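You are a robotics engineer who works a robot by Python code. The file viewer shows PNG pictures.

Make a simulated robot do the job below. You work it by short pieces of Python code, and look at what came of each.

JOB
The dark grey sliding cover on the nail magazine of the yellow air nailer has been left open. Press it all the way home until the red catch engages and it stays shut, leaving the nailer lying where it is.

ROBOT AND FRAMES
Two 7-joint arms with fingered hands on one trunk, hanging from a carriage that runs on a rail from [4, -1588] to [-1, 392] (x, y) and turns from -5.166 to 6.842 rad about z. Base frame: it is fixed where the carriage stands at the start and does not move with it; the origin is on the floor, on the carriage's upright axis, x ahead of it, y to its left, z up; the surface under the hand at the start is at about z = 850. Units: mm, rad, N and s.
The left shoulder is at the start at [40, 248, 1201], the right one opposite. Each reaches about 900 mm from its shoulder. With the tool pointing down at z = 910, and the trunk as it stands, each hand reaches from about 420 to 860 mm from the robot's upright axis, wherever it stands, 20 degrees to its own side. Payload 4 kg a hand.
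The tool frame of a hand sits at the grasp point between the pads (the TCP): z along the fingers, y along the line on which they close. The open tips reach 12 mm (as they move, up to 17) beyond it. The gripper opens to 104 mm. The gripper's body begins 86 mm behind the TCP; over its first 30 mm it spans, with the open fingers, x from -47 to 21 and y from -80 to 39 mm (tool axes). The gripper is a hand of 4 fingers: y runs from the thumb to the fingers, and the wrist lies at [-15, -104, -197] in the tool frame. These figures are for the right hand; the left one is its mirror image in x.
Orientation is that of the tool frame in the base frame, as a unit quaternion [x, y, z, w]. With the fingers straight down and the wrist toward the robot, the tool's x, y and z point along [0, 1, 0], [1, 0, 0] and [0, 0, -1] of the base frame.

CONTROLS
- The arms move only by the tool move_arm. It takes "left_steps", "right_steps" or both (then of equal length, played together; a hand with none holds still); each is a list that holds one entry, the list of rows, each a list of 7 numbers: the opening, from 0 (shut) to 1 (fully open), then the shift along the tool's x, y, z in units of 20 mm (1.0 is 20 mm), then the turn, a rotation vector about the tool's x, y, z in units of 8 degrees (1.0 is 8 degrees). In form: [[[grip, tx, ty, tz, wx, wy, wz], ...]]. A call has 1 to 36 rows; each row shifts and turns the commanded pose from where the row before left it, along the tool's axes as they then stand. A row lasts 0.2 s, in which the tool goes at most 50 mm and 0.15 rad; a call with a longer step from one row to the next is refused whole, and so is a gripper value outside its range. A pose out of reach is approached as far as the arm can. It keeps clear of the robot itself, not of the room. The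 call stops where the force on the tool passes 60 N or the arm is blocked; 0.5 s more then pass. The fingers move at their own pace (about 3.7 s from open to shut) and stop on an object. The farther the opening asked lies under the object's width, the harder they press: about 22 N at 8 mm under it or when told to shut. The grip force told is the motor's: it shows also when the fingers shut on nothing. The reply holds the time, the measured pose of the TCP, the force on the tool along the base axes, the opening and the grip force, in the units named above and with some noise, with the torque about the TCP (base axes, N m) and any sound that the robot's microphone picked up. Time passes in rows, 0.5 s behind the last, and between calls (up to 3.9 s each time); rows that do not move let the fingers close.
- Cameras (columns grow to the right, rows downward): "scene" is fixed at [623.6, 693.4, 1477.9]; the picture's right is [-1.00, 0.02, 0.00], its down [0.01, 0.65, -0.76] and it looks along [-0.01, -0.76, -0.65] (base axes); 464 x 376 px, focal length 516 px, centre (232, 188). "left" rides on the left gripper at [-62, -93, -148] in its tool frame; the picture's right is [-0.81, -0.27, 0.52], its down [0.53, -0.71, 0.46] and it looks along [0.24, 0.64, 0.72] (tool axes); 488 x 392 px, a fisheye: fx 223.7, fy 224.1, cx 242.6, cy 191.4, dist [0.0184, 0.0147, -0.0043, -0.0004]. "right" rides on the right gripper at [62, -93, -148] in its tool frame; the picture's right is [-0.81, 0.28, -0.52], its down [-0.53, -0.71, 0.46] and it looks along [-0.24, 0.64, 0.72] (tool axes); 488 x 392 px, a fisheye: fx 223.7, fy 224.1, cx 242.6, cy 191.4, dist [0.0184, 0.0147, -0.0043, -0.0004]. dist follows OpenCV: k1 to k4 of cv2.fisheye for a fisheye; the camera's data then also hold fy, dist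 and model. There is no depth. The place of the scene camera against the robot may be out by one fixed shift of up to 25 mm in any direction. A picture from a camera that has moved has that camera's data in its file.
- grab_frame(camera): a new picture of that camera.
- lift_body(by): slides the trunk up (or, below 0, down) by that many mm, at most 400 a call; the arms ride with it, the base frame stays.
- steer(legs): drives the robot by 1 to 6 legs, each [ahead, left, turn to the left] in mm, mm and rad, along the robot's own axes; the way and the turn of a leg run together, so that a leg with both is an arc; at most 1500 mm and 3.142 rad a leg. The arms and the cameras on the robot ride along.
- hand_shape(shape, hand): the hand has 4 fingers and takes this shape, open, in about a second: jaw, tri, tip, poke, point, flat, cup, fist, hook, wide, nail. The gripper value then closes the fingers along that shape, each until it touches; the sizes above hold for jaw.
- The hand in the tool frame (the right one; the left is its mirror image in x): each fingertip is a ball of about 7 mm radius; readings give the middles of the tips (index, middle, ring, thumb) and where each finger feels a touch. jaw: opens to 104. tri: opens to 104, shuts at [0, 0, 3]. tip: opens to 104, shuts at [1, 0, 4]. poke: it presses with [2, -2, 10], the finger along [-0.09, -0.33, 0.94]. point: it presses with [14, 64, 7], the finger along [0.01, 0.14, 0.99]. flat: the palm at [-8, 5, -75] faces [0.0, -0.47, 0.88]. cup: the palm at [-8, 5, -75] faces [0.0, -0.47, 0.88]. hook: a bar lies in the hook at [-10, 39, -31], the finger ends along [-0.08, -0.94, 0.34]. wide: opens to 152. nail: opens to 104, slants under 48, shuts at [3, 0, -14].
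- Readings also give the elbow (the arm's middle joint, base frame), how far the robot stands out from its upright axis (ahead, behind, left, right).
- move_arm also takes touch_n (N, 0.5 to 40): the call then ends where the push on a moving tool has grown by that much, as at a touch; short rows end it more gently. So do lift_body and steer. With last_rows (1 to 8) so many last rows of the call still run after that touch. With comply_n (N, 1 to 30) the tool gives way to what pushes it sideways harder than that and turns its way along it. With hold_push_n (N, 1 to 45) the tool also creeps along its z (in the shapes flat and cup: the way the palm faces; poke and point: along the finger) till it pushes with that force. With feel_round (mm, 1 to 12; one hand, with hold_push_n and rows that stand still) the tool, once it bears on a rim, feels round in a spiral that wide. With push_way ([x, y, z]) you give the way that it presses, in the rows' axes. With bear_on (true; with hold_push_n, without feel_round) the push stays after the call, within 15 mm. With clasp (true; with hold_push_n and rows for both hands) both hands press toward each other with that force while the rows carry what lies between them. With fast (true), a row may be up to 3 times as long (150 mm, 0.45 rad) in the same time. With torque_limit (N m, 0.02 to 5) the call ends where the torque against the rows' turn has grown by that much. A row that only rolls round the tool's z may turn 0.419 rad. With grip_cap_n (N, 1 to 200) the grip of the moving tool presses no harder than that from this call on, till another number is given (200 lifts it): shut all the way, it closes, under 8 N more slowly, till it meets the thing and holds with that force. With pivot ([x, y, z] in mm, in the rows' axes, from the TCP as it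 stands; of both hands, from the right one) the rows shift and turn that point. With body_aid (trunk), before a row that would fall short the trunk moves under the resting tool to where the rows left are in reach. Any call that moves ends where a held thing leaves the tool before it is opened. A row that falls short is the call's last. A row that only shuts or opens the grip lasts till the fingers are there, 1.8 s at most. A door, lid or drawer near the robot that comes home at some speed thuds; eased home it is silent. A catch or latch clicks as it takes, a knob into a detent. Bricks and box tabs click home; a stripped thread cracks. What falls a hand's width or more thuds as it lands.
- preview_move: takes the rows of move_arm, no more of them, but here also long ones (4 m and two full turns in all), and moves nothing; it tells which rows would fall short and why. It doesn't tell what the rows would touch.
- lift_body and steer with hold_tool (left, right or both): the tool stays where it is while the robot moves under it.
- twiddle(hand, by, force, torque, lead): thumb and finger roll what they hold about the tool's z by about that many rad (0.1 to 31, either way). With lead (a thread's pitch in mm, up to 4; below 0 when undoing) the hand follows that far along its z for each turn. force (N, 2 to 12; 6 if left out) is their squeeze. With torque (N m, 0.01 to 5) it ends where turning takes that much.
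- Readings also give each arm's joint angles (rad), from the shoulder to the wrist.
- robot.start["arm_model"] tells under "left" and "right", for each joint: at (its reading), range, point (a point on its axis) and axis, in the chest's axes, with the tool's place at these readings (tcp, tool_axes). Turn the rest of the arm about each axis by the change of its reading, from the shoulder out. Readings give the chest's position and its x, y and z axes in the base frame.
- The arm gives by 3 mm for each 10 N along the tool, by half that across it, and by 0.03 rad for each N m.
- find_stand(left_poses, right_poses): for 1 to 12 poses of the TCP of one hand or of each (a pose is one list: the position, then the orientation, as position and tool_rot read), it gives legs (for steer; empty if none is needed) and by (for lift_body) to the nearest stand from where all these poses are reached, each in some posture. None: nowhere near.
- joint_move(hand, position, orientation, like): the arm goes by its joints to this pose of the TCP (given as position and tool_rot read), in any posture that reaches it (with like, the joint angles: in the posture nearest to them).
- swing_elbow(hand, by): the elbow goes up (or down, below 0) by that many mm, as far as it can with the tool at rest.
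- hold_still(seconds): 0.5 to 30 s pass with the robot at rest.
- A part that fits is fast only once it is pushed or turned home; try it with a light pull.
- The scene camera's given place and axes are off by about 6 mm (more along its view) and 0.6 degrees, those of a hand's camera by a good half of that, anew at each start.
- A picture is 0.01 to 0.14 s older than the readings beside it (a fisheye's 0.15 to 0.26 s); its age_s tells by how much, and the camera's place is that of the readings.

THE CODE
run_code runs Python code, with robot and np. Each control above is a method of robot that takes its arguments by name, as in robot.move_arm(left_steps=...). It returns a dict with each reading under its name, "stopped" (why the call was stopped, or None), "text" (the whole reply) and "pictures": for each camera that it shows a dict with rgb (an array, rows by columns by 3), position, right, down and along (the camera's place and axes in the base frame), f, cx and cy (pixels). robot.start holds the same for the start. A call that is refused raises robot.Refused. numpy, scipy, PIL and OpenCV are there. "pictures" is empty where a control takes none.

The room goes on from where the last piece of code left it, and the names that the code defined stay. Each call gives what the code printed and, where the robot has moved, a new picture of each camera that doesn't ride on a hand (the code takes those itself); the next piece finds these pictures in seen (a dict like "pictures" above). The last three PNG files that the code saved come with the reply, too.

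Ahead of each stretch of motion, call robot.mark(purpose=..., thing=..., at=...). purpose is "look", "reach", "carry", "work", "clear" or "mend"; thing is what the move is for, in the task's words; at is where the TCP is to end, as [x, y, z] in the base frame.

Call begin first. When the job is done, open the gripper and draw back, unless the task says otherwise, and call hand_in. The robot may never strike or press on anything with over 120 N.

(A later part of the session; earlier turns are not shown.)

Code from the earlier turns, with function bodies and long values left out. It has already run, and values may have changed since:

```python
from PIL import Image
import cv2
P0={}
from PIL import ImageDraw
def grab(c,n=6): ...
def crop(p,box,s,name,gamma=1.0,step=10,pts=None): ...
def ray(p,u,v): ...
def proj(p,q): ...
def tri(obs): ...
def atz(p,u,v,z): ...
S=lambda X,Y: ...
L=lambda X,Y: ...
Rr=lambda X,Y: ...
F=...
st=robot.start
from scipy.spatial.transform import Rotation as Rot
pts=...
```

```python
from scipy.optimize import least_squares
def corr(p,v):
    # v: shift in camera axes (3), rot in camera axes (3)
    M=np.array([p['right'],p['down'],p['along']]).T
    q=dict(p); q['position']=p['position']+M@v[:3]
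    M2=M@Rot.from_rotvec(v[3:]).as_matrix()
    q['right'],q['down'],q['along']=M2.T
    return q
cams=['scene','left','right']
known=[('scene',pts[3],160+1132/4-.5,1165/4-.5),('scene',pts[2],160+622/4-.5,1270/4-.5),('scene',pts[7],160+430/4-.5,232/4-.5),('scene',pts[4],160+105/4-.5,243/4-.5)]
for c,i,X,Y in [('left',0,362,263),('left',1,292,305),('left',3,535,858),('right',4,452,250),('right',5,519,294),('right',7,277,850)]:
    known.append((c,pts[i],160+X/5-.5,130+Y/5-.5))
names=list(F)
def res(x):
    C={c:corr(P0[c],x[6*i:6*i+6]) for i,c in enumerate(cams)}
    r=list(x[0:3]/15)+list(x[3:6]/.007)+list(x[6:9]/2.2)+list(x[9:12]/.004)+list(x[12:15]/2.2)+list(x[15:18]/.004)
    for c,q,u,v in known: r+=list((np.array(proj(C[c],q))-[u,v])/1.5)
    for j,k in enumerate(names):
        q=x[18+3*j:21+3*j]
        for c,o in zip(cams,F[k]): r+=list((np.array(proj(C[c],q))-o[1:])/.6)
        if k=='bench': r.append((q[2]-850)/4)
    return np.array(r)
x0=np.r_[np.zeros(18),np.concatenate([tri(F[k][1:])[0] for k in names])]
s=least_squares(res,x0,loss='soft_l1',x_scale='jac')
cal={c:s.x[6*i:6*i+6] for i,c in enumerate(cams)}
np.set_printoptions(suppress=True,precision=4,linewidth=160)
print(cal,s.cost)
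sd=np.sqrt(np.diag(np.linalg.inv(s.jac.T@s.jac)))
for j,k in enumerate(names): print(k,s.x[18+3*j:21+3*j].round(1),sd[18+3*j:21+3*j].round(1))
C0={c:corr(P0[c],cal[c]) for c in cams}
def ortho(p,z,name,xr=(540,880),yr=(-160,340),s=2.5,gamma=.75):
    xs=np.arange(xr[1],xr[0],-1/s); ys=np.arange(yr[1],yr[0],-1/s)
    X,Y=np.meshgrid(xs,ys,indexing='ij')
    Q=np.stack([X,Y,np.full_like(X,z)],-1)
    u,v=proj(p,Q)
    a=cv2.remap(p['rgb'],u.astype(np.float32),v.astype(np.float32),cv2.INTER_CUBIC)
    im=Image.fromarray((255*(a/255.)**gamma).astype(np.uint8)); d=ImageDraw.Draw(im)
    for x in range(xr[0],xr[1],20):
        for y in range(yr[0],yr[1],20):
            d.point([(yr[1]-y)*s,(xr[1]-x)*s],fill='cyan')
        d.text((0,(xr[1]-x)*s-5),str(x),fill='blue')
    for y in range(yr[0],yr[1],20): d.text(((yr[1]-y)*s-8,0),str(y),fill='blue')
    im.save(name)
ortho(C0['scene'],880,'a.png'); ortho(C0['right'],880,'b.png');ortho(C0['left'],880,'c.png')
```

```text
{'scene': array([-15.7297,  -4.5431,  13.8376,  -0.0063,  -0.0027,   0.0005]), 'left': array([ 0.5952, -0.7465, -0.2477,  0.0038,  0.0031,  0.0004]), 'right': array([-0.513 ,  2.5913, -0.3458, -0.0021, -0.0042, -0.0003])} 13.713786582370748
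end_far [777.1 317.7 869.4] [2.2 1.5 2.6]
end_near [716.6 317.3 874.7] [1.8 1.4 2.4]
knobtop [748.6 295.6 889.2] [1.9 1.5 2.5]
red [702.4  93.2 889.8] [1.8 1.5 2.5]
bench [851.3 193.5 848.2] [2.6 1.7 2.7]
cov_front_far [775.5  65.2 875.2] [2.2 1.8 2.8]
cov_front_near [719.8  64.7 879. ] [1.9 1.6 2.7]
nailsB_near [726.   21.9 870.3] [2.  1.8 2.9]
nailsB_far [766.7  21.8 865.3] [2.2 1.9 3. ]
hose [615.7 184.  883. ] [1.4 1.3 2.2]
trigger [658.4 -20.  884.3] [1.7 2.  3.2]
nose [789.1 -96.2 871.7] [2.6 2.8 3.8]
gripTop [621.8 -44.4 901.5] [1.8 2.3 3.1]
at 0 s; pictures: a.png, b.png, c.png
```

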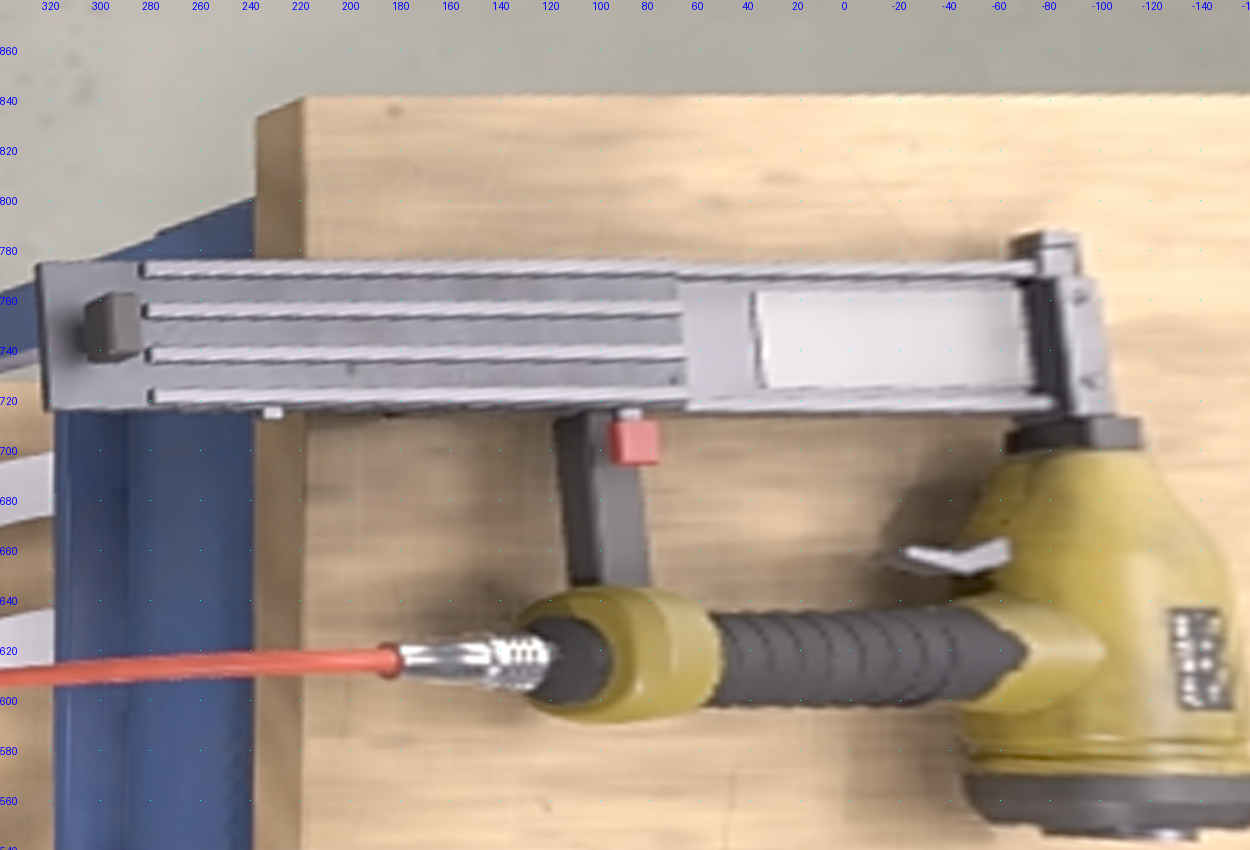

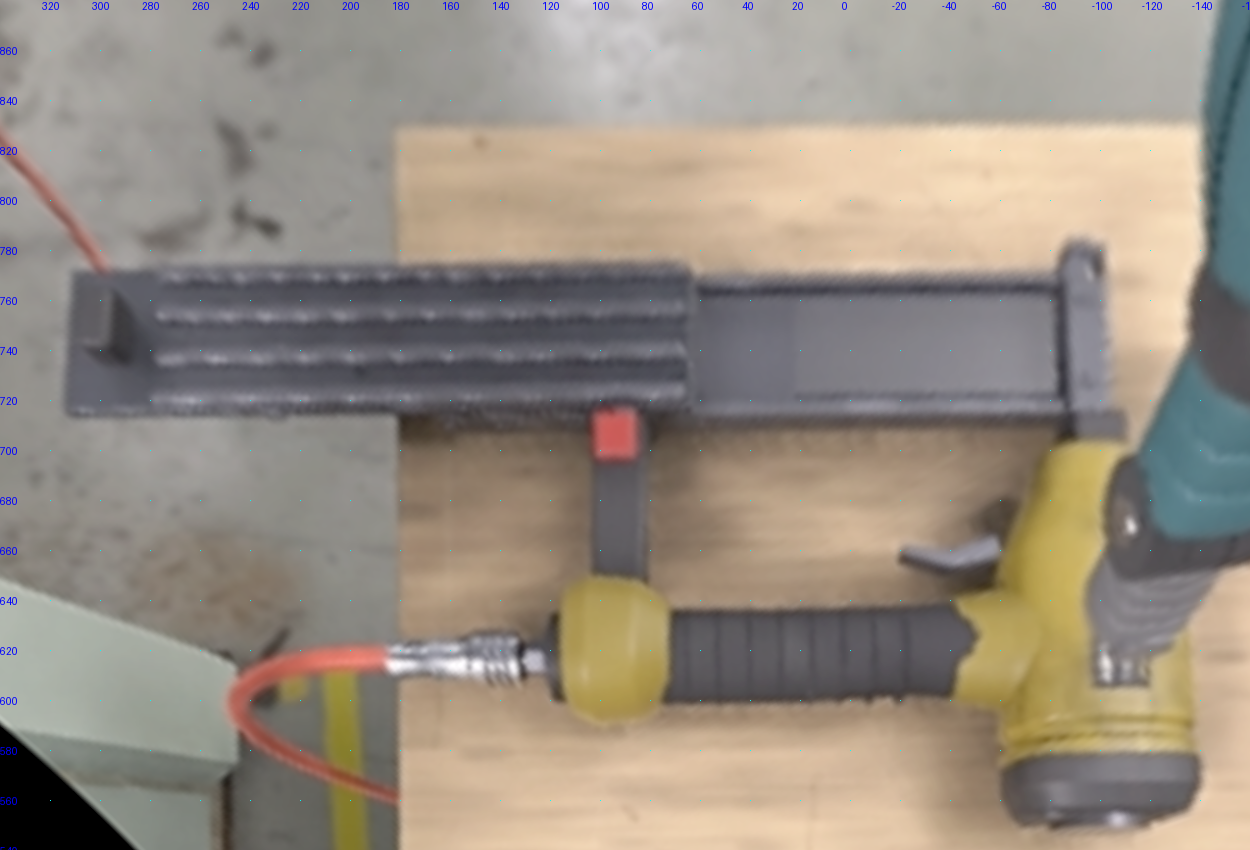

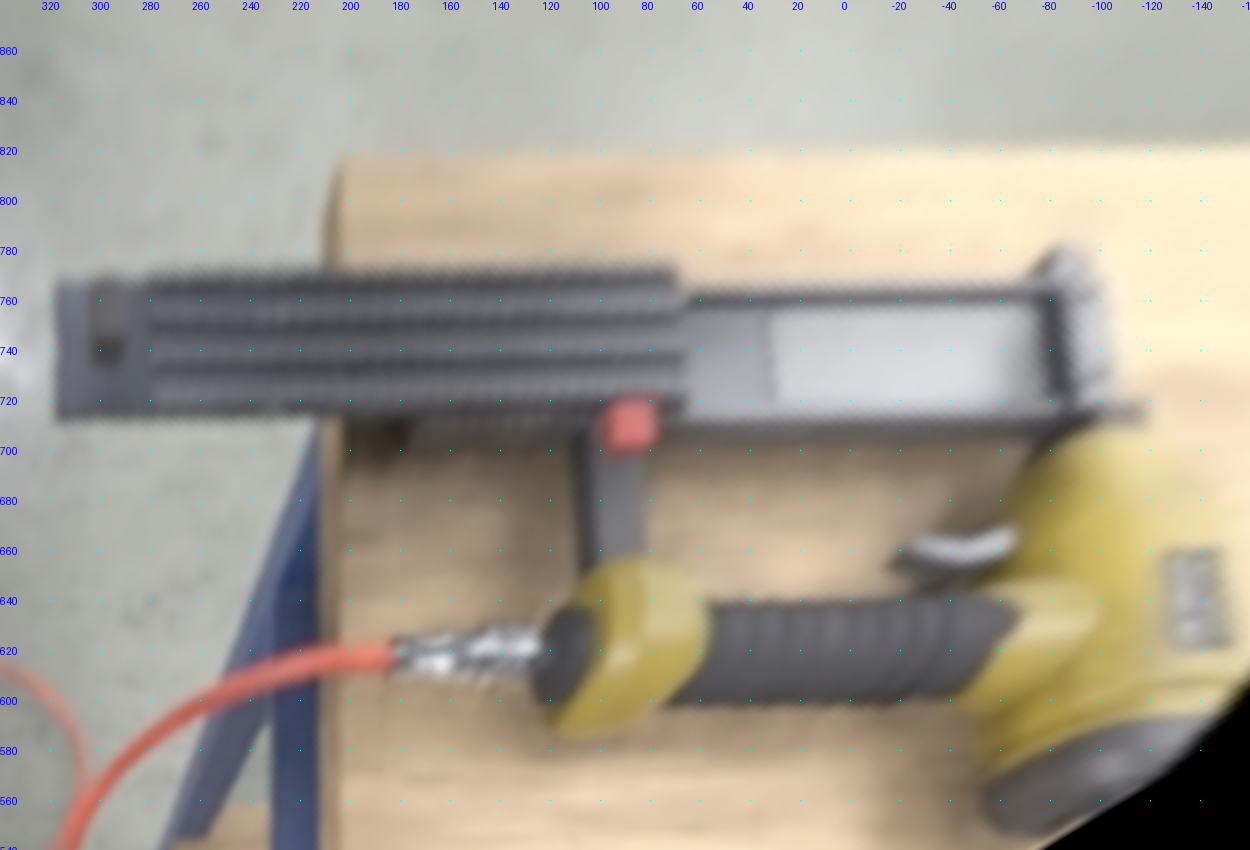

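```python
last=robot.start
def pose(h,r=None):
    r=r or last
    return np.array(r[h+'_position'],float),Rot.from_quat(r[h+'_tool_rot'])
def rows_from(p0,R0,poses,grips):
    out=[];p,R=p0,R0
    for (p1,R1),g in zip(poses,grips):
        out.append([float(g)]+list(map(float,R.inv().apply(p1-p)/20))+list(map(float,np.degrees((R.inv()*R1).as_rotvec())/8)))
        p,R=p1,R1
    return out
def seg(p0,R0,p1,R1,n,via=None,ease=True):
    p0=np.array(p0,float);p1=np.array(p1,float);w=(R0.inv()*R1).as_rotvec();o=[]
    for i in range(1,n+1):
        t=i/n
        if ease: t=t*t*(3-2*t)
        p=p0+(p1-p0)*t if via is None else (1-t)**2*p0+2*t*(1-t)*np.array(via,float)+t*t*p1
        o.append((p,R0*Rot.from_rotvec(w*t)))
    return o
def ori(side,t,b):
    y=np.array([0,side,0.]);z=np.array([0,0,-1.]);R=Rot.from_matrix(np.array([np.cross(y,z),y,z]).T)
    return Rot.from_euler('y',-t,degrees=True)*Rot.from_euler('x',side*b,degrees=True)*R
RL=ori(-1,30,0); RR=ori(1,30,12)
print(RL.as_matrix(),RR.as_matrix())
pl,Rl=pose('left');pr,Rr_=pose('right')
Lp=seg(pl,Rl,[728,296,925],RL,20)+seg([728,296,925],RL,[748,296,886],RL,4)+seg([748,296,886],RL,[748,140,886],RL,8)
Rp=seg(pr,Rr_,[728,-135,920],RR,20)+seg([728,-135,920],RR,[742,-120,870],RR,4)+seg([742,-120,870],RR,[742,-118,870],RR,8)
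r=robot.preview_move(left_steps=[rows_from(pl,Rl,Lp,[.35]*32)],right_steps=[rows_from(pr,Rr_,Rp,[0]*32)])
print(r['text'])
print('block',tri([(C0['scene'],166,78),(C0['right'],322,273)]))
```

```text
[[ 0.866  0.     0.5  ]
 [ 0.    -1.     0.   ]
 [ 0.5    0.    -0.866]] [[-0.866  -0.104   0.4891]
 [ 0.      0.9781  0.2079]
 [-0.5     0.1801 -0.8471]]
right hand would fall short: row 11, 12, 13, 14, 15, 16, 17, 18, 19 (row 11: joint 7 at its end (1 is at the shoulder); short by 7.0 mm and 0.052 rad; another posture of the arm reaches the last pose; with body_aid the robot looks for a place from which the rows are in reach)
left fingertips at the last pose, as now bent (base frame): [[744.0, 82.0, 881.0], [759.0, 81.0, 888.0], [772.0, 80.0, 900.0], [748.0, 199.0, 884.0]]
right fingertips at the last pose, as now bent (base frame): [[732.0, -61.0, 877.0], [747.0, -60.0, 884.0], [760.0, -61.0, 896.0], [749.0, -176.0, 859.0]]
block (array([ 771.8, -336.9,  917.6]), [3.8, 3.8])
at 0 s; pictures: scene
```

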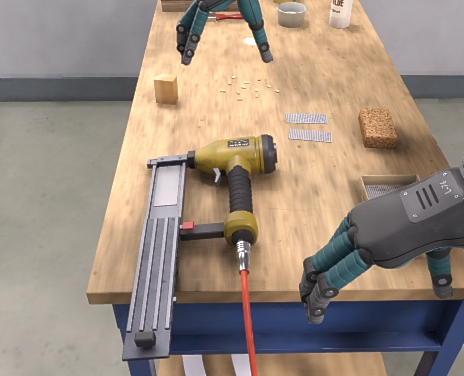

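```python
AM=robot.start['arm_model'];chest=np.array(robot.start['chest position'])
def fk(h,q):
    m=AM[h];R=np.eye(3);t=np.zeros(3);P=[]
    for i in range(7):
        a=np.array(m['axis'][i]);a/=np.linalg.norm(a);p=np.array(m['point'][i]);P.append(R@p+t+chest)
        Ri=Rot.from_rotvec(a*(q[i]-m['at'][i])).as_matrix()
        t=t+R@(p-Ri@p);R=R@Ri
    return R@np.array(m['tcp'])+t+chest,Rot.from_matrix(R@np.array(m['tool_axes']).T),P
def ik(h,p,R,q0,w=.5):
    lo,hi=np.array(AM[h]['range']).T
    def f(q):
        a,B,_=fk(h,q);return np.r_[a-p,200*(B*R.inv()).as_rotvec(),w*(q-q0)]
    s=least_squares(f,np.clip(q0,lo+.03,hi-.03),bounds=(lo+.02,hi-.02));return s.x,np.linalg.norm(s.fun[:6])
for h,path in [('left',Lp),('right',Rp)]:
    q=np.array(AM[h]['at'])
    for i,(p,R) in enumerate(path):
        q,e=ik(h,p,R,q)
        if i%2: print(h,i+1,q.round(2),round(e,1),fk(h,q)[2][3].round(),fk(h,q)[2][5].round())
```

```text
left 2 [ 0.55  1.05 -0.06  2.05  1.05 -1.64  0.4 ] 0.0 [ 150.  530. 1079.] [ 404.  404. 1289.]
left 4 [ 0.55  1.03 -0.1   2.01  1.04 -1.56  0.27] 0.0 [ 154.  525. 1072.] [ 417.  403. 1273.]
left 6 [ 0.56  0.99 -0.15  1.95  1.04 -1.46  0.07] 0.0 [ 162.  517. 1063.] [ 439.  403. 1250.]
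left 8 [ 0.59  0.93 -0.22  1.86  1.07 -1.35 -0.19] 0.0 [ 175.  505. 1052.] [ 467.  404. 1222.]
left 10 [ 0.64  0.86 -0.29  1.72  1.13 -1.27 -0.5 ] 0.0 [ 194.  488. 1043.] [ 502.  405. 1193.]
left 12 [ 0.7   0.77 -0.35  1.56  1.2  -1.23 -0.85] 0.0 [ 217.  468. 1037.] [ 540.  406. 1165.]
left 14 [ 0.78  0.68 -0.4   1.37  1.27 -1.23 -1.18] 0.0 [ 242.  444. 1037.] [ 577.  405. 1140.]
left 16 [ 0.86  0.6  -0.44  1.18  1.32 -1.26 -1.46] 0.0 [ 267.  422. 1043.] [ 610.  403. 1121.]
left 18 [ 0.93  0.54 -0.47  1.02  1.34 -1.28 -1.66] 0.0 [ 285.  403. 1052.] [ 634.  401. 1108.]
left 20 [ 0.96  0.51 -0.48  0.95  1.35 -1.29 -1.74] 0.0 [ 292.  396. 1057.] [ 642.  400. 1103.]
left 22 [ 0.98  0.47 -0.49  0.85  1.35 -1.26 -1.81] 0.0 [ 301.  384. 1060.] [ 652.  400. 1084.]
left 24 [ 1.02  0.43 -0.49  0.71  1.35 -1.23 -1.89] 0.0 [ 311.  370. 1067.] [ 662.  400. 1064.]
left 26 [ 1.    0.41 -0.5   0.77  1.33 -1.21 -1.83] 0.0 [ 310.  365. 1060.] [ 662.  376. 1064.]
left 28 [ 0.98  0.36 -0.54  0.85  1.28 -1.17 -1.72] 0.0 [ 311.  349. 1050.] [ 662.  322. 1064.]
left 30 [ 0.97  0.3  -0.58  0.88  1.23 -1.12 -1.63] 0.0 [ 315.  328. 1046.] [ 662.  269. 1064.]
left 32 [ 0.98  0.27 -0.6   0.89  1.2  -1.1  -1.59] 0.0 [ 318.  317. 1045.] [ 662.  244. 1064.]
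right 2 [ 1.58  0.34 -1.28  1.45 -2.17  1.52 -2.15] 0.0 [ 356. -327. 1213.] [ 533.  -39. 1314.]
right 4 [ 1.55  0.39 -1.29  1.5  -2.18  1.42 -2.26] 0.0 [ 351. -345. 1202.] [ 534.  -58. 1294.]
right 6 [ 1.49  0.47 -1.3   1.54 -2.19  1.26 -2.43] 0.0 [ 342. -369. 1186.] [ 538.  -86. 1265.]
right 8 [ 1.43  0.55 -1.31  1.56 -2.15  1.06 -2.69] 0.0 [ 330. -393. 1169.] [ 548. -122. 1229.]
right 10 [ 1.51  0.63 -1.51  1.53 -1.96  0.77 -2.98] 0.0 [ 319. -415. 1186.] [ 564. -161. 1192.]
right 12 [ 2.07  0.43 -2.48  1.52 -1.57  0.03 -2.98] 16.5 [ 317. -365. 1326.] [ 566. -190. 1147.]
right 14 [ 1.96  0.42 -2.5   1.3  -2.78 -0.33 -2.  ] 0.0 [ 330. -362. 1295.] [ 610. -232. 1123.]
right 16 [ 1.84  0.43 -2.44  1.15 -2.84 -0.52 -2.17] 0.0 [ 338. -365. 1261.] [ 632. -257. 1098.]
right 18 [ 1.77  0.41 -2.43  1.01 -2.84 -0.66 -2.29] 0.0 [ 345. -357. 1239.] [ 649. -273. 1082.]
right 20 [ 1.74  0.39 -2.43  0.95 -2.84 -0.72 -2.33] 0.0 [ 347. -353. 1230.] [ 655. -278. 1076.]
right 22 [ 1.66  0.34 -2.41  0.85 -2.83 -0.74 -2.35] 0.0 [ 353. -338. 1207.] [ 662. -271. 1051.]
right 24 [ 1.58  0.29 -2.4   0.73 -2.82 -0.77 -2.36] 0.0 [ 357. -320. 1180.] [ 669. -263. 1026.]
right 26 [ 1.58  0.29 -2.4   0.73 -2.82 -0.77 -2.36] 0.0 [ 357. -320. 1180.] [ 669. -263. 1026.]
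right 28 [ 1.58  0.29 -2.4   0.73 -2.82 -0.77 -2.36] 0.0 [ 357. -319. 1180.] [ 669. -262. 1026.]
right 30 [ 1.58  0.28 -2.4   0.73 -2.82 -0.76 -2.36] 0.0 [ 357. -319. 1180.] [ 669. -262. 1026.]
right 32 [ 1.58  0.28 -2.4   0.73 -2.82 -0.76 -2.36] 0.0 [ 357. -319. 1180.] [ 669. -261. 1026.]
at 0 s; pictures: none, as the robot has not moved
```

```python
Rdef=Rot.from_matrix(np.array([[0,1,0],[1,0,0],[0,0,-1.]]).T)
def oriR(yaw,t,b): return Rot.from_euler('y',-t,degrees=True)*Rot.from_euler('x',b,degrees=True)*Rot.from_euler('z',yaw,degrees=True)*Rdef
shut=np.array([[6,7,4],[-11,7,4],[-27,8,0],[0,-8,3.]])
for yaw in [20,30,40,50,60]:
  for t,b in [(0,10),(10,10),(10,20),(20,10),(20,20),(5,25)]:
    R=oriR(yaw,t,b);p=np.array([745,-111,869])-R.apply(shut[0]);pp=p+[-5,-20,50]
    path=seg(pr,Rr_,pp,R,16)+seg(pp,R,p,R,4)
    q=np.array(AM['right']['at']);em=0
    for a,B in path:
        q,e=ik('right',a,B,q);em=max(em,e)
    r=robot.preview_move(right_steps=[rows_from(pr,Rr_,path,[0]*20)])
    print(yaw,t,b,q.round(2),round(em,1),r['text'].split('\n')[0][:130])
```

```text
20 0 10 [ 1.18  0.41 -1.24  0.98 -1.93  0.78 -2.93] 0.0 every row is in reach
20 10 10 [ 1.16  0.51 -1.33  1.15 -2.12  0.59 -2.73] 0.0 every row is in reach
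20 10 20 [ 1.09  0.53 -1.24  1.11 -1.85  0.49 -2.98] 0.0 every row is in reach
20 20 10 [ 1.12  0.57 -1.38  1.26 -2.48  0.45 -2.44] 0.0 every row is in reach
20 20 20 [ 1.11  0.6  -1.39  1.2  -2.1   0.25 -2.71] 0.0 every row is in reach
20 5 25 [ 1.21  0.54 -1.45  1.07 -1.57  0.43 -2.98] 8.5 right hand would fall short: row 18, 19, 20 (row 18: joint 7 at its end (1 is at the shoulder); short by 18.0 mm and 0.0 rad; anot
30 0 10 [ 1.41  0.46 -1.73  1.03 -1.57  0.54 -2.98] 17.9 right hand would fall short: row 14, 15, 19 (row 14: joint 7 at its end (1 is at the shoulder); short by 11.0 mm and 0.017 rad; an
30 10 10 [ 1.46  0.5  -1.88  1.11 -1.57  0.32 -2.98] 3.7 every row is in reach
30 10 20 [ 1.37  0.56 -1.77  1.15 -1.57  0.23 -2.98] 19.5 right hand would fall short: row 14, 15, 20 (row 14: joint 7 at its end (1 is at the shoulder); short by 12.0 mm and 0.035 rad; an
30 20 10 [ 1.16  0.57 -1.42  1.2  -2.12  0.36 -2.89] 0.0 every row is in reach
30 20 20 [ 1.6   0.46 -2.3   1.12 -1.8  -0.21 -2.47] 8.7 every row is in reach
30 5 25 [ 1.29  0.57 -1.62  1.14 -1.57  0.32 -2.98] 31.8 right hand would fall short: row 13, 14, 15, 18, 20 (row 13: joint 7 at its end (1 is at the shoulder); short by 14.0 mm and 0.035
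40 0 10 [ 1.49  0.48 -1.88  1.12 -1.57  0.43 -2.98] 42.3 right hand would fall short: row 12, 13, 14, 15, 20 (row 12: joint 7 at its end (1 is at the shoulder); short by 17.0 mm and 0.052
40 10 10 [ 1.55  0.49 -2.05  1.17 -1.57  0.2  -2.98] 26.8 right hand would fall short: row 12, 13, 14, 15 (row 12: joint 7 at its end (1 is at the shoulder); short by 4.0 mm and 0.017 rad;
40 10 20 [ 1.48  0.55 -1.97  1.2  -1.57  0.09 -2.98] 40.7 right hand would fall short: row 12, 13, 14, 15 (row 12: joint 7 at its end (1 is at the shoulder); short by 17.0 mm and 0.052 rad
40 20 10 [ 1.72  0.35 -2.5   1.13 -1.8  -0.2  -2.5 ] 9.6 every row is in reach
40 20 20 [ 1.65  0.37 -2.49  1.03 -1.98 -0.41 -2.27] 13.4 every row is in reach
40 5 25 [ 1.4   0.58 -1.82  1.2  -1.57  0.18 -2.98] 53.6 right hand would fall short: row 11, 12, 13, 14, 15, 19 (row 11: joint 7 at its end (1 is at the shoulder); short by 7.0 mm and 0.
50 0 10 [ 1.58  0.48 -2.06  1.19 -1.57  0.28 -2.98] 66.8 right hand would fall short: row 10, 11, 12, 13, 14, 15, 20 (row 10: joint 7 at its end (1 is at the shoulder); short by 4.0 mm an
50 10 10 [ 1.65  0.45 -2.25  1.21 -1.57  0.06 -2.98] 48.3 right hand would fall short: row 11, 12, 13, 14, 15 (row 11: joint 7 at its end (1 is at the shoulder); short by 13.0 mm and 0.052
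50 10 20 [ 1.59  0.28 -2.51  0.75 -2.52 -0.63 -1.71] 58.5 right hand would fall short: row 11, 12, 13, 14, 15 (row 11: joint 7 at its end (1 is at the shoulder); short by 20.0 mm and 0.087
50 20 10 [ 1.69  0.35 -2.46  1.03 -2.38 -0.3  -2.09] 16.6 right hand would fall short: row 12, 13, 14, 15 (row 12: joint 7 at its end (1 is at the shoulder); short by 15.0 mm and 0.052 rad
50 20 20 [ 1.62  0.34 -2.5   0.91 -2.22 -0.54 -2.16] 20.0 every row is in reach
50 5 25 [ 1.5   0.22 -2.55  0.53 -2.5  -0.82 -1.57] 74.2 right hand would fall short: row 10, 11, 12, 13, 14, 15, 20 (row 10: joint 7 at its end (1 is at the shoulder); short by 7.0 mm an
60 0 10 [ 1.69  0.44 -2.28  1.25 -1.57  0.1  -2.98] 89.3 right hand would fall short: row 10, 11, 12, 13, 14, 15, 19 (row 10: joint 7 at its end (1 is at the shoulder); short by 23.0 mm a
60 10 10 [ 1.61  0.22 -2.51  0.69 -2.81 -0.66 -1.62] 60.9 right hand would fall short: row 10, 11, 12, 13, 14, 15 (row 10: joint 7 at its end (1 is at the shoulder); short by 16.0 mm and 0
60 10 20 [ 1.5   0.21 -2.49  0.51 -2.61 -0.85 -1.74] 50.2 right hand would fall short: row 10, 11, 12, 13, 14, 15 (row 10: joint 7 at its end (1 is at the shoulder); short by 20.0 mm and 0
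60 20 10 [ 1.65  0.32 -2.45  0.92 -2.62 -0.46 -1.99] 24.7 right hand would fall short: row 11, 12, 13, 14, 15 (row 11: joint 7 at its end (1 is at the shoulder); short by 20.0 mm and 0.087
60 20 20 [ 1.57  0.3  -2.5   0.76 -2.4  -0.69 -2.11] 22.5 right hand would fall short: row 10, 11, 12, 13, 14, 15 (row 10: joint 7 at its end (1 is at the shoulder); short by 10.0 mm and 0
60 5 25 [ 1.35  0.12 -2.53  0.18 -2.57 -1.05 -1.59] 74.0 right hand would fall short: row 10, 11, 12, 13, 14, 15 (row 10: joint 7 at its end (1 is at the shoulder); short by 23.0 mm and 0
at 0 s; pictures: scene
```

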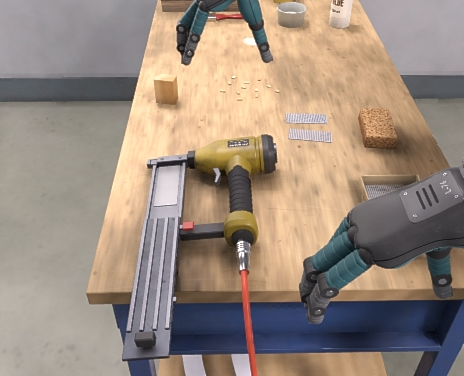

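```python
q0=np.array(AM['right']['at'])
def jpath(qg,n,p1,R1):
    o=[];a0=fk('right',q0)[0]
    for i in range(1,n+1):
        t=i/n;t=t*t*(3-2*t)
        a,B,_=fk('right',q0+(qg-q0)*t);o.append((a+(1-t)*(pr-a0),B))
    o[-1]=(np.array(p1,float),R1)
    return o
for yaw,t,b in [(90,30,15),(85,30,18),(80,28,18),(75,25,15),(70,22,15)]:
    R=oriR(yaw,t,b);p=np.array([740,-111,866])-R.apply(shut[0]);pp=p+[-12,-20,50]
    qg=np.array([1.6,.4,-2.25,.9,-2.6,-.7,-2.3])
    for _ in range(2): qg,e=ik('right',pp,R,qg)
    jp=jpath(qg,20,pp,R)
    line=seg(pr,Rr_,pp,R,20)
    for nm,path in [('joint',jp),('line',[(a[0],b_[1]) for a,b_ in zip(line,jp)])]:
        path=path+seg(pp,R,p,R,4)
        r=robot.preview_move(right_steps=[rows_from(pr,Rr_,path,[0]*24)])
        print(yaw,t,b,nm,qg.round(2),round(e,1),r['text'].split('\n')[0][:130])
    print(np.array([a for a,_ in jp[1::3]]).round().tolist())
```

```text
90 30 15 joint [ 1.7   0.38 -2.42  0.87 -2.8  -0.8  -2.37] 0.0 every row is in reach
90 30 15 line [ 1.7   0.38 -2.42  0.87 -2.8  -0.8  -2.37] 0.0 every row is in reach
[[650.0, -16.0, 1117.0], [706.0, -11.0, 1093.0], [770.0, -17.0, 1063.0], [802.0, -35.0, 1025.0], [787.0, -69.0, 976.0], [751.0, -115.0, 935.0], [732.0, -139.0, 921.0]]
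85 30 18 joint [ 1.67  0.42 -2.37  0.88 -2.75 -0.8  -2.37] 0.0 every row is in reach
85 30 18 line [ 1.67  0.42 -2.37  0.88 -2.75 -0.8  -2.37] 0.0 every row is in reach
[[650.0, -16.0, 1117.0], [706.0, -13.0, 1092.0], [770.0, -21.0, 1060.0], [802.0, -41.0, 1022.0], [788.0, -75.0, 974.0], [751.0, -118.0, 935.0], [732.0, -139.0, 920.0]]
80 28 18 joint [ 1.67  0.43 -2.37  0.9  -2.72 -0.76 -2.31] 0.0 every row is in reach
80 28 18 line [ 1.67  0.43 -2.37  0.9  -2.72 -0.76 -2.31] 0.0 every row is in reach
[[649.0, -16.0, 1117.0], [704.0, -13.0, 1092.0], [767.0, -21.0, 1058.0], [799.0, -42.0, 1019.0], [786.0, -77.0, 973.0], [751.0, -119.0, 934.0], [732.0, -140.0, 919.0]]
75 25 15 joint [ 1.72  0.42 -2.42  0.96 -2.7  -0.67 -2.2 ] 0.0 every row is in reach
75 25 15 line [ 1.72  0.42 -2.42  0.96 -2.7  -0.67 -2.2 ] 0.0 every row is in reach
[[649.0, -16.0, 1117.0], [700.0, -12.0, 1092.0], [760.0, -18.0, 1058.0], [791.0, -39.0, 1018.0], [781.0, -75.0, 971.0], [749.0, -118.0, 933.0], [731.0, -140.0, 919.0]]
70 22 15 joint [ 1.73  0.42 -2.45  0.98 -2.67 -0.64 -2.1 ] 0.0 every row is in reach
70 22 15 line [ 1.73  0.42 -2.45  0.98 -2.67 -0.64 -2.1 ] 0.0 every row is in reach
[[648.0, -16.0, 1117.0], [699.0, -11.0, 1091.0], [757.0, -17.0, 1056.0], [788.0, -38.0, 1015.0], [778.0, -75.0, 969.0], [747.0, -119.0, 932.0], [730.0, -140.0, 919.0]]
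at 0 s; pictures: scene
```

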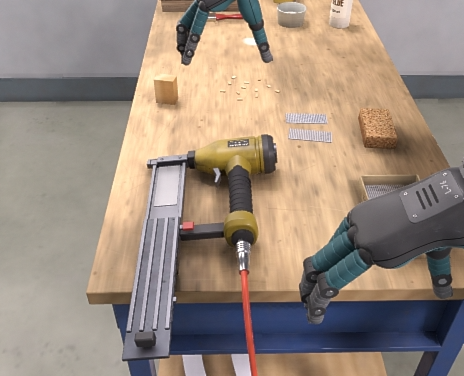

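```python
RR=oriR(85,30,18);pR=np.array([740,-111,866])-RR.apply(shut[0]);ppR=pR+[-8,-20,50]
qg=np.array([1.6,.4,-2.25,.9,-2.6,-.7,-2.3])
for _ in range(2): qg,e=ik('right',ppR,RR,qg)
N=24
jp=jpath(qg,N,ppR,RR);line=seg(pr,Rr_,ppR,RR,N,via=(pr+ppR)/2+[15,0,25])
Rp=[(a[0],b_[1]) for a,b_ in zip(line,jp)]
ppL=np.array([730,296,922.])
Lp=seg(pl,Rl,ppL,RL,N,via=(pl+ppL)/2+[30,-20,20])
for p,R in Rp[9::2]: print(p.round(),'cam',(p+R.apply([62,-93,-148])).round(),'thumbbase',(p+R.apply([21,-80,-86])).round(),'wrist',(p+R.apply([-15,-104,-197])).round())
rl=rows_from(pl,Rl,Lp,[.34]*N);rr=rows_from(pr,Rr_,Rp,[0]*N)
print(max(np.linalg.norm(x[4:]) for x in rl+rr)*np.radians(8))
print(robot.preview_move(left_steps=[rl],right_steps=[rr])['text'])
```

```text
[ 681.  -63. 1059.] cam [ 517.  -47. 1144.] thumbbase [ 569.  -77. 1098.] wrist [ 512. -126. 1190.]
[ 694.  -78. 1034.] cam [ 519.  -87. 1097.] thumbbase [ 582. -109. 1061.] wrist [ 521. -163. 1148.]
[ 706.  -94. 1008.] cam [ 530. -132. 1056.] thumbbase [ 599. -144. 1027.] wrist [ 541. -203. 1113.]
[ 716. -108.  982.] cam [ 549. -177. 1024.] thumbbase [ 621. -177. 1000.] wrist [ 570. -240. 1088.]
[ 724. -120.  958.] cam [ 572. -216. 1003.] thumbbase [ 643. -205.  981.] wrist [ 603. -268. 1073.]
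[ 731. -130.  938.] cam [ 595. -245.  992.] thumbbase [ 663. -225.  967.] wrist [ 633. -287. 1064.]
[ 735. -137.  925.] cam [ 612. -262.  986.] thumbbase [ 678. -236.  959.] wrist [ 655. -297. 1059.]
[ 736. -139.  920.] cam [ 618. -268.  984.] thumbbase [ 683. -240.  956.] wrist [ 664. -300. 1057.]
0.11713577948438109
every row is in reach
left fingertips at the last pose, as now bent (base frame): [[726.0, 238.0, 916.0], [741.0, 237.0, 924.0], [754.0, 236.0, 936.0], [730.0, 355.0, 920.0]]
right fingertips at the last pose, as now bent (base frame): [[727.0, -83.0, 934.0], [742.0, -83.0, 942.0], [755.0, -86.0, 953.0], [741.0, -195.0, 902.0]]
at 0 s; pictures: scene
```

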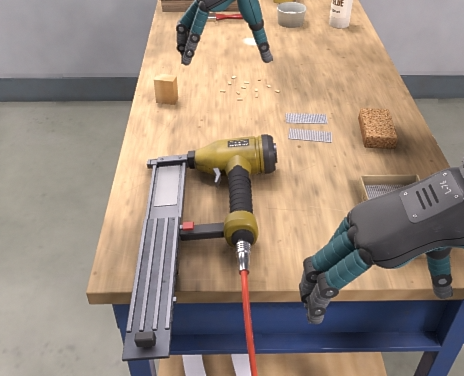

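```python
robot.mark(purpose="reach",thing="knob of the dark grey sliding cover, with the other hand to steady the yellow air nailer",at=ppL.tolist())
last=robot.move_arm(left_steps=[rl],right_steps=[rr]);print(last['text'])
def look(): return {c:corr(grab(c),cal[c]) for c in cams}
def tips(h,r=None):
    r=r or last;p,R=pose(h,r);return p+R.apply(np.array(r[h+'_fingertips']))
C1=look()
T=list(tips('left'))+list(tips('right'));print(np.round(T,1))
crop(C1['scene'],(60,20,400,376),4,'a.png',.8,pts=T)
crop(C1['left'],(120,60,488,392),4,'b.png',.7,pts=T+[[748.6,295.6,889.2],[777.1,317.7,869.4],[716.6,317.3,874.7]])
crop(C1['right'],(0,60,368,392),4,'c.png',.7,pts=T+[[789.1,-96.2,871.7],[702.4,93.2,889.8]])
```

```text
clock: 5.2
left_position: [729.2, 295.5, 923.9]
left_tool_rot: [0.966, 0.002, 0.259, 0.001]
left_ft_force: [-0.1, -1.0, -0.1]
left_wrist_torque: [-0.02, -0.02, 0.0]
left_finger_gap: 34.8
left_gripper_force: 0.0
left_shape: jaw
left_fingertips: [[-5.2, 24.6, 3.6], [10.7, 23.7, 3.5], [27.1, 25.9, 0.5], [-1.0, -26.0, 2.3]]
left_joint angles: [0.965, 0.52, -0.497, 0.944, 1.367, -1.274, -1.742]
left_elbow: [294.6, 397.7, 1060.0]
right_position: [734.5, -139.2, 920.8]
right_tool_rot: [0.004, 0.955, 0.163, 0.249]
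right_ft_force: [-0.2, 0.1, 0.2]
right_wrist_torque: [0.02, 0.02, 0.01]
right_finger_gap: 0.0
right_gripper_force: 2.4
right_shape: jaw
right_fingertips: [[5.9, 4.6, 3.7], [-10.8, 2.0, 4.0], [-27.0, 4.0, 0.0], [0.2, -6.6, 2.5]]
right_joint angles: [1.698, 0.375, -2.484, 0.867, -2.615, -0.822, -2.421]
right_elbow: [346.7, -348.8, 1214.9]
left joints allow a turn about the tool's z of: [0.873, -4.363]
right joints allow a turn about the tool's z of: [0.873, -0.524]
trunk travel left (down, up): [-323.0, 440.0]
robot x, y, heading: [0.6, -2.7, -0.0]
stands out: [769.0, 94.0, 474.0, 425.0]
chest position: [-0.2, 0.4, 1201.3]
chest axes: [[1.0, 0.0, -0.0001], [0.0, 1.0, 0.0], [0.0001, 0.0, 1.0]]
[[ 726.6  270.9  918.3]
 [ 740.3  271.8  926.3]
 [ 753.   269.7  937.1]
 [ 729.4  321.5  921.3]
 [ 730.8 -133.2  916.4]
 [ 745.7 -137.   923.3]
 [ 757.9 -137.8  934.9]
 [ 736.  -144.7  916.6]]
at 5 s; pictures: scene, a.png, b.png, c.png
```

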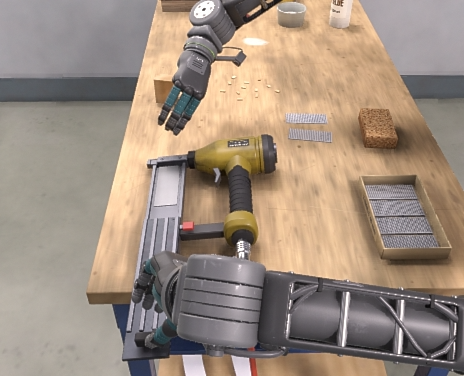

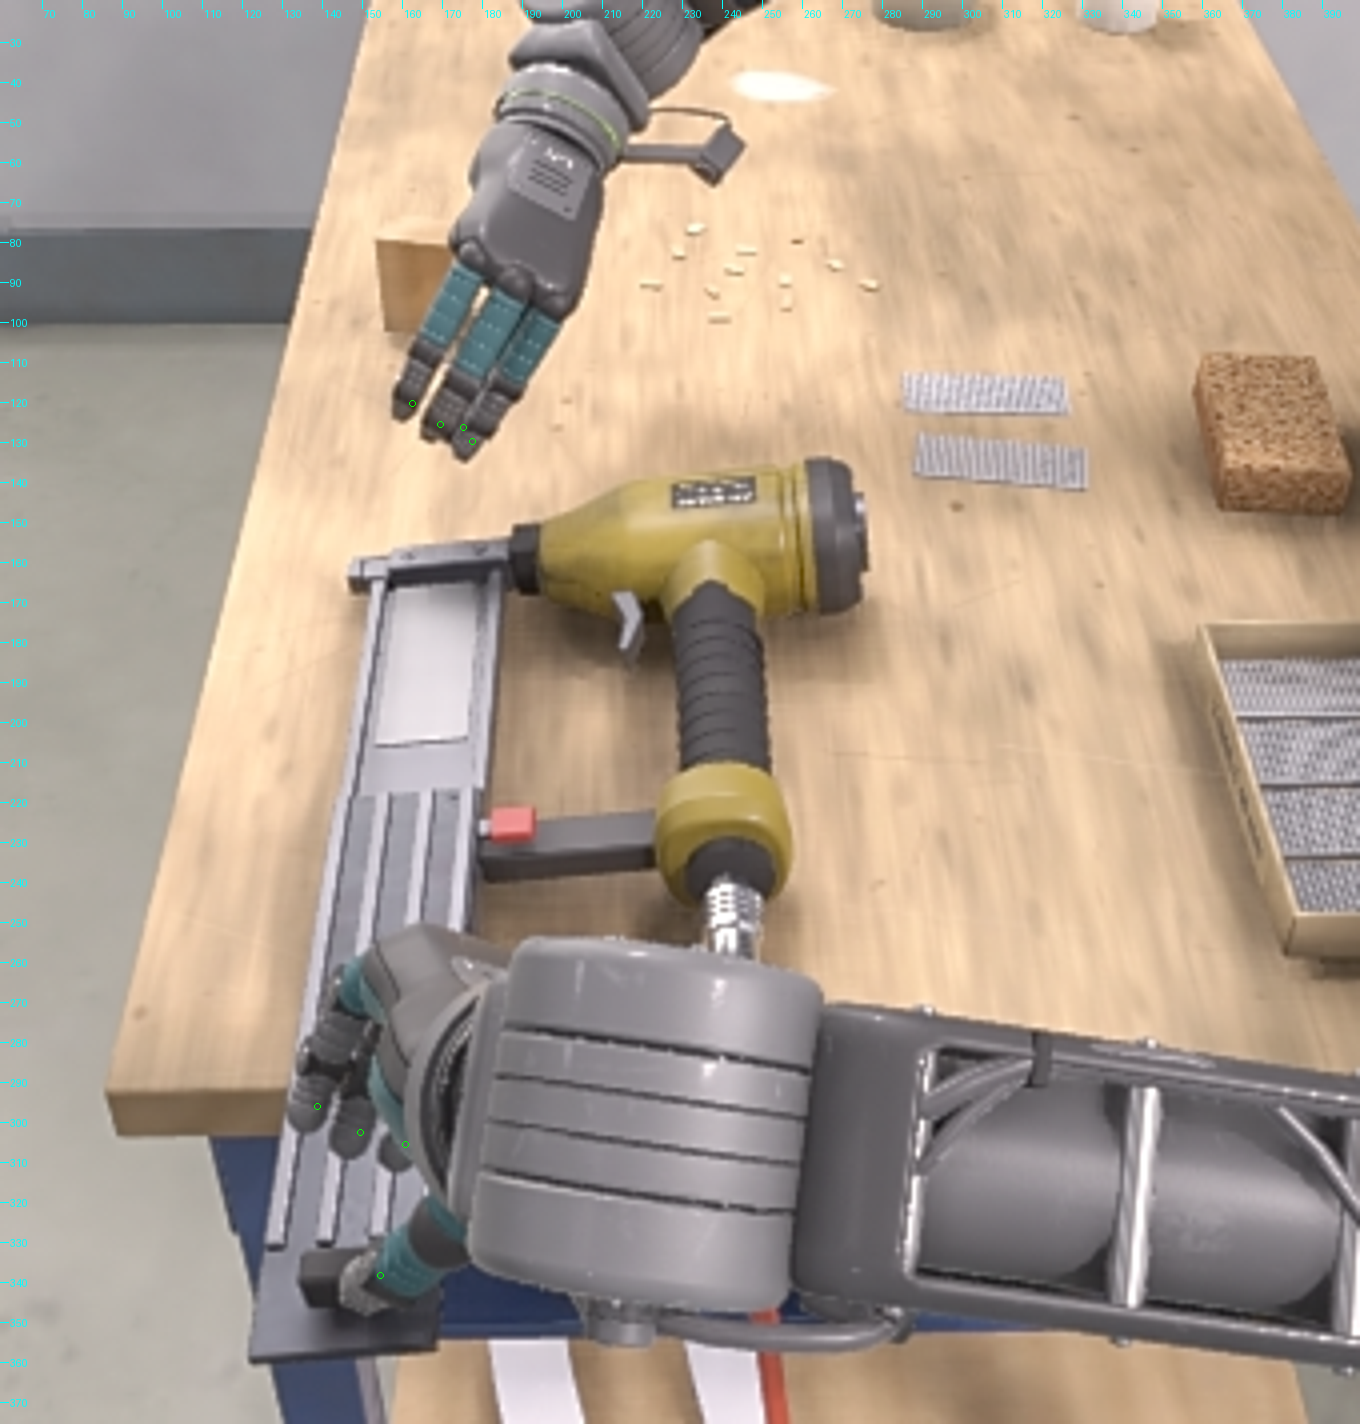

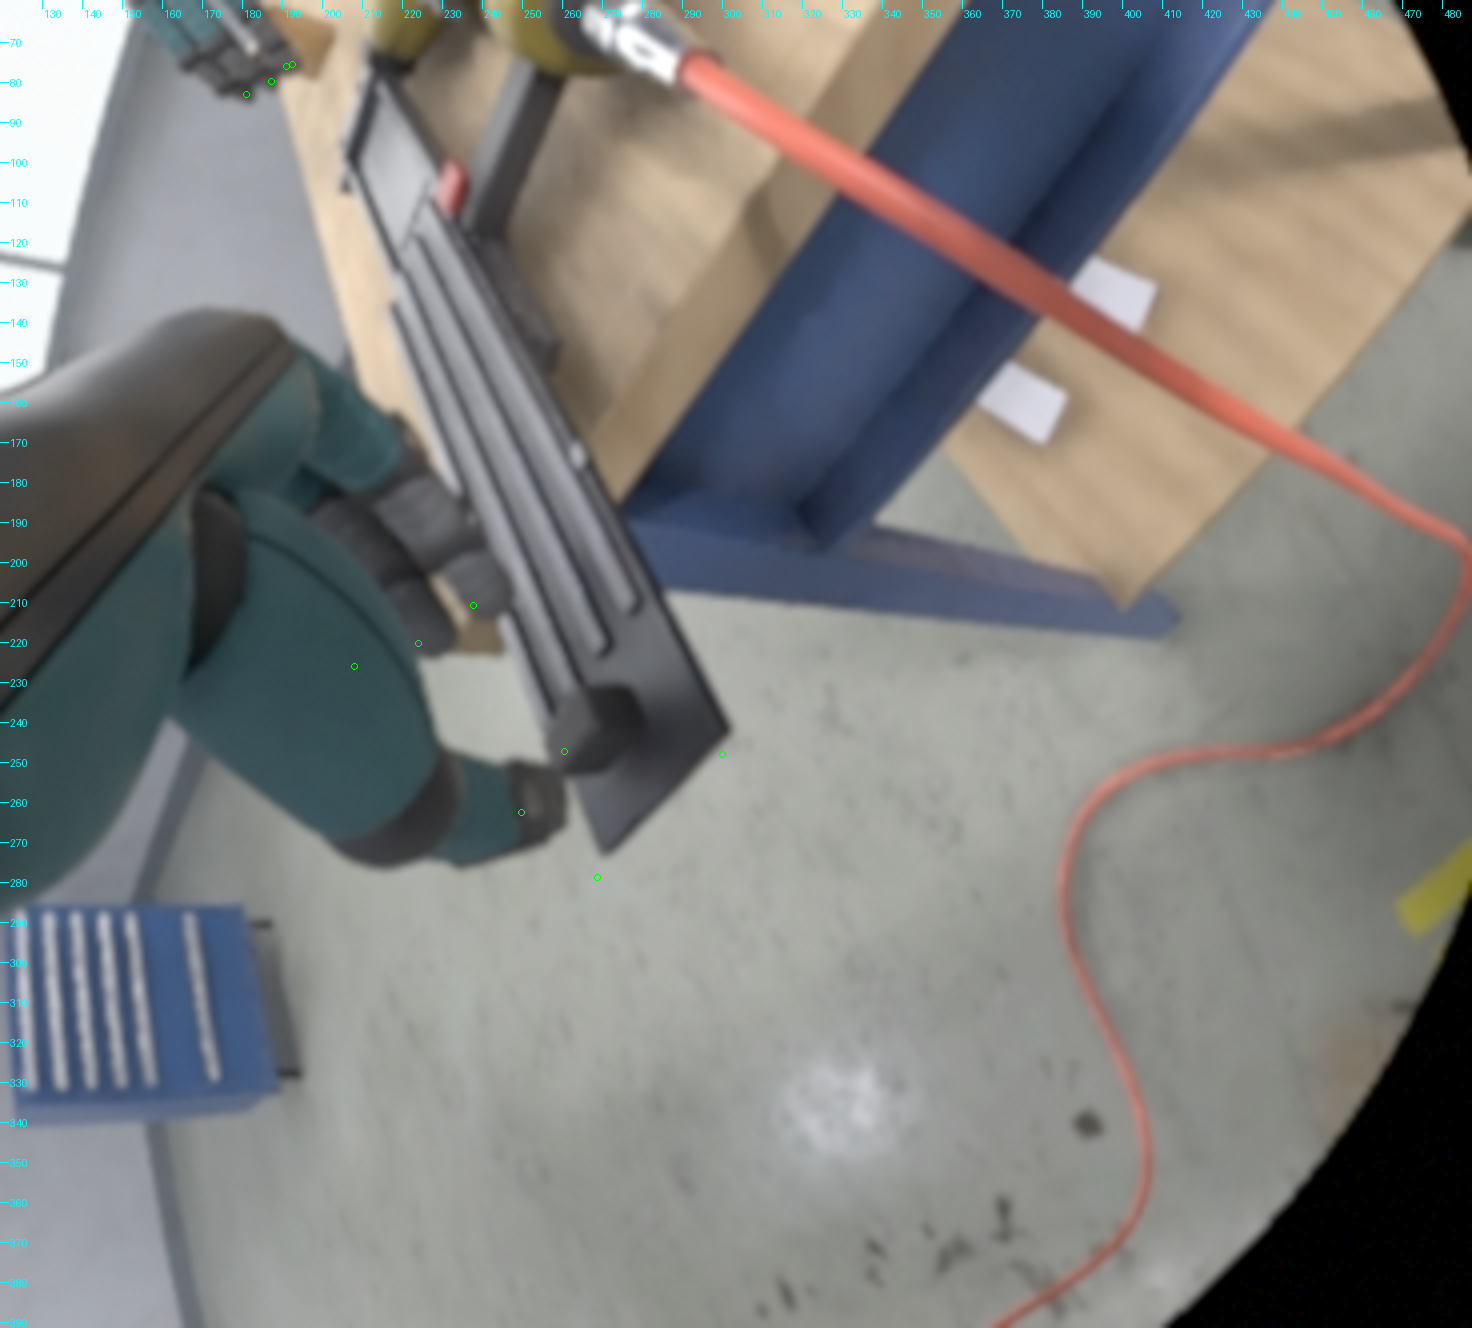

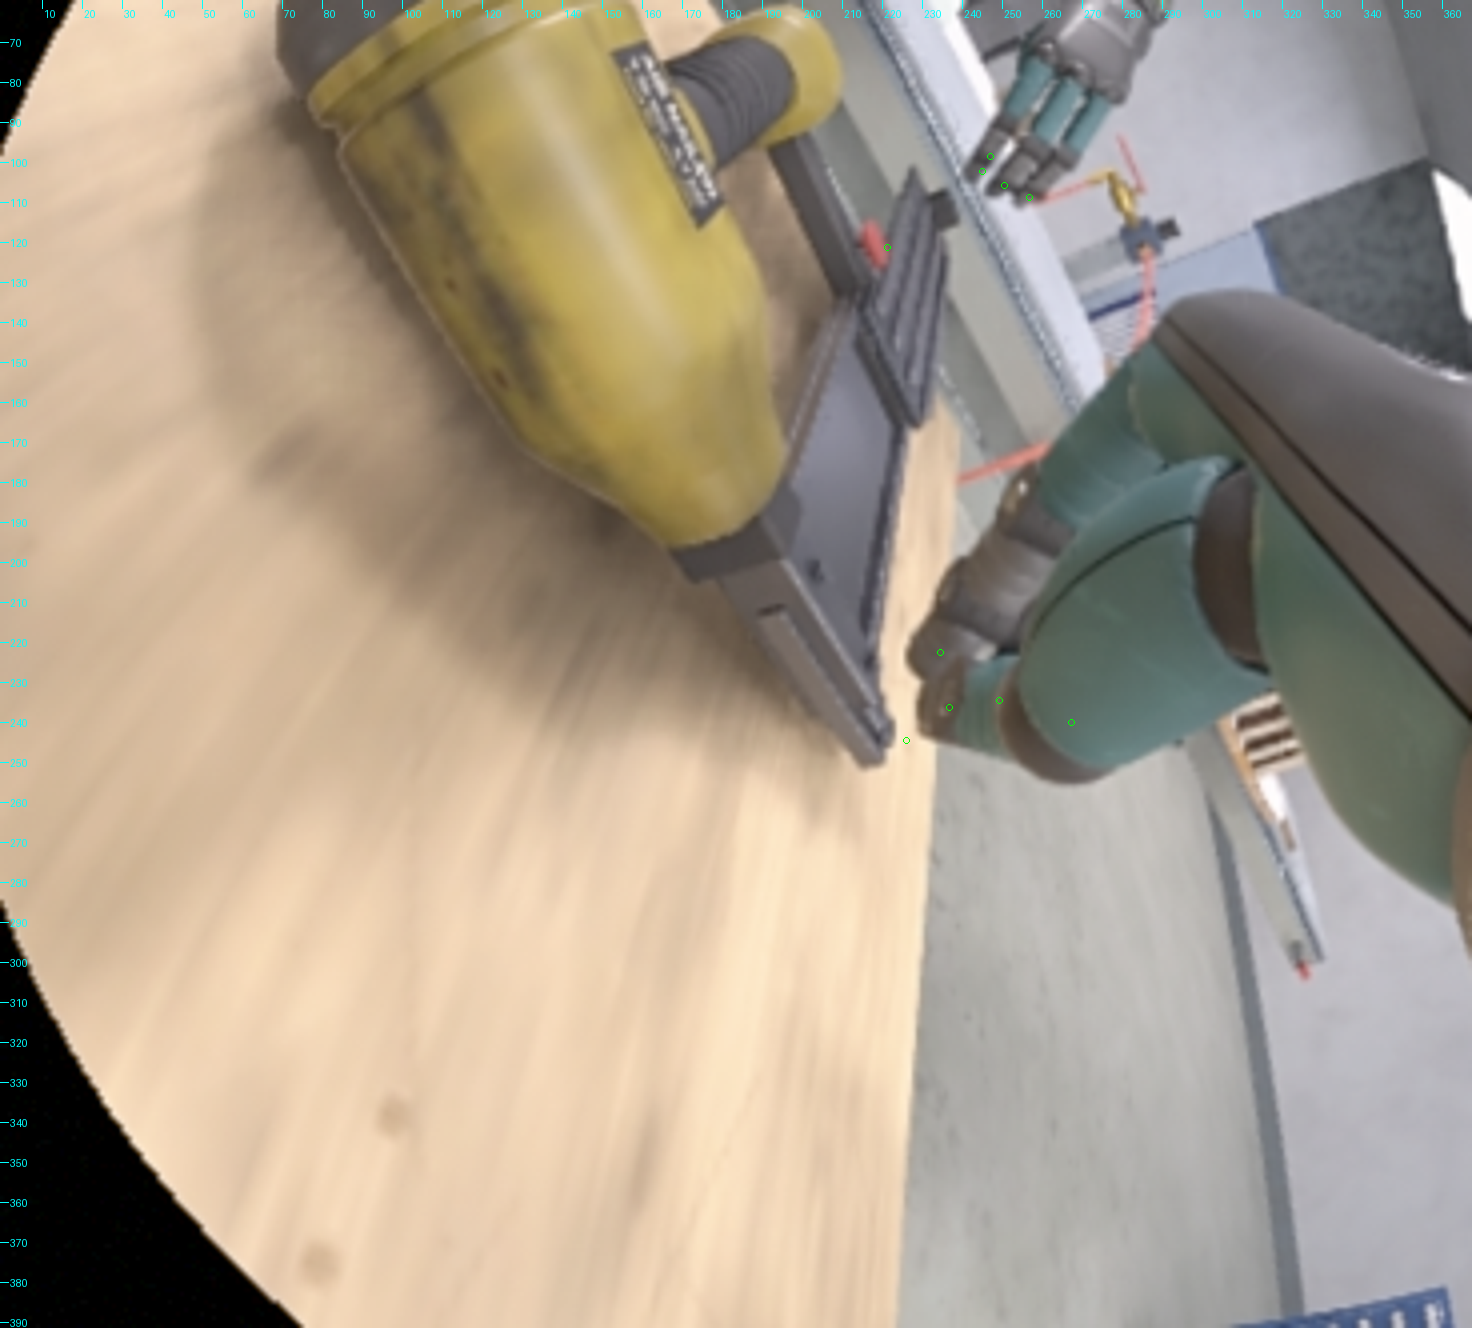

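```python
P1={c:grab(c) for c in cams}
crop(P1['left'],(210,180,320,290),10,'a.png',.55)
crop(P1['right'],(150,90,270,260),8,'b.png',.6)
crop(P0['right'],(190,215,250,275),16,'c.png',.6)
```

```text
at 5 s; pictures: a.png, b.png, c.png
```

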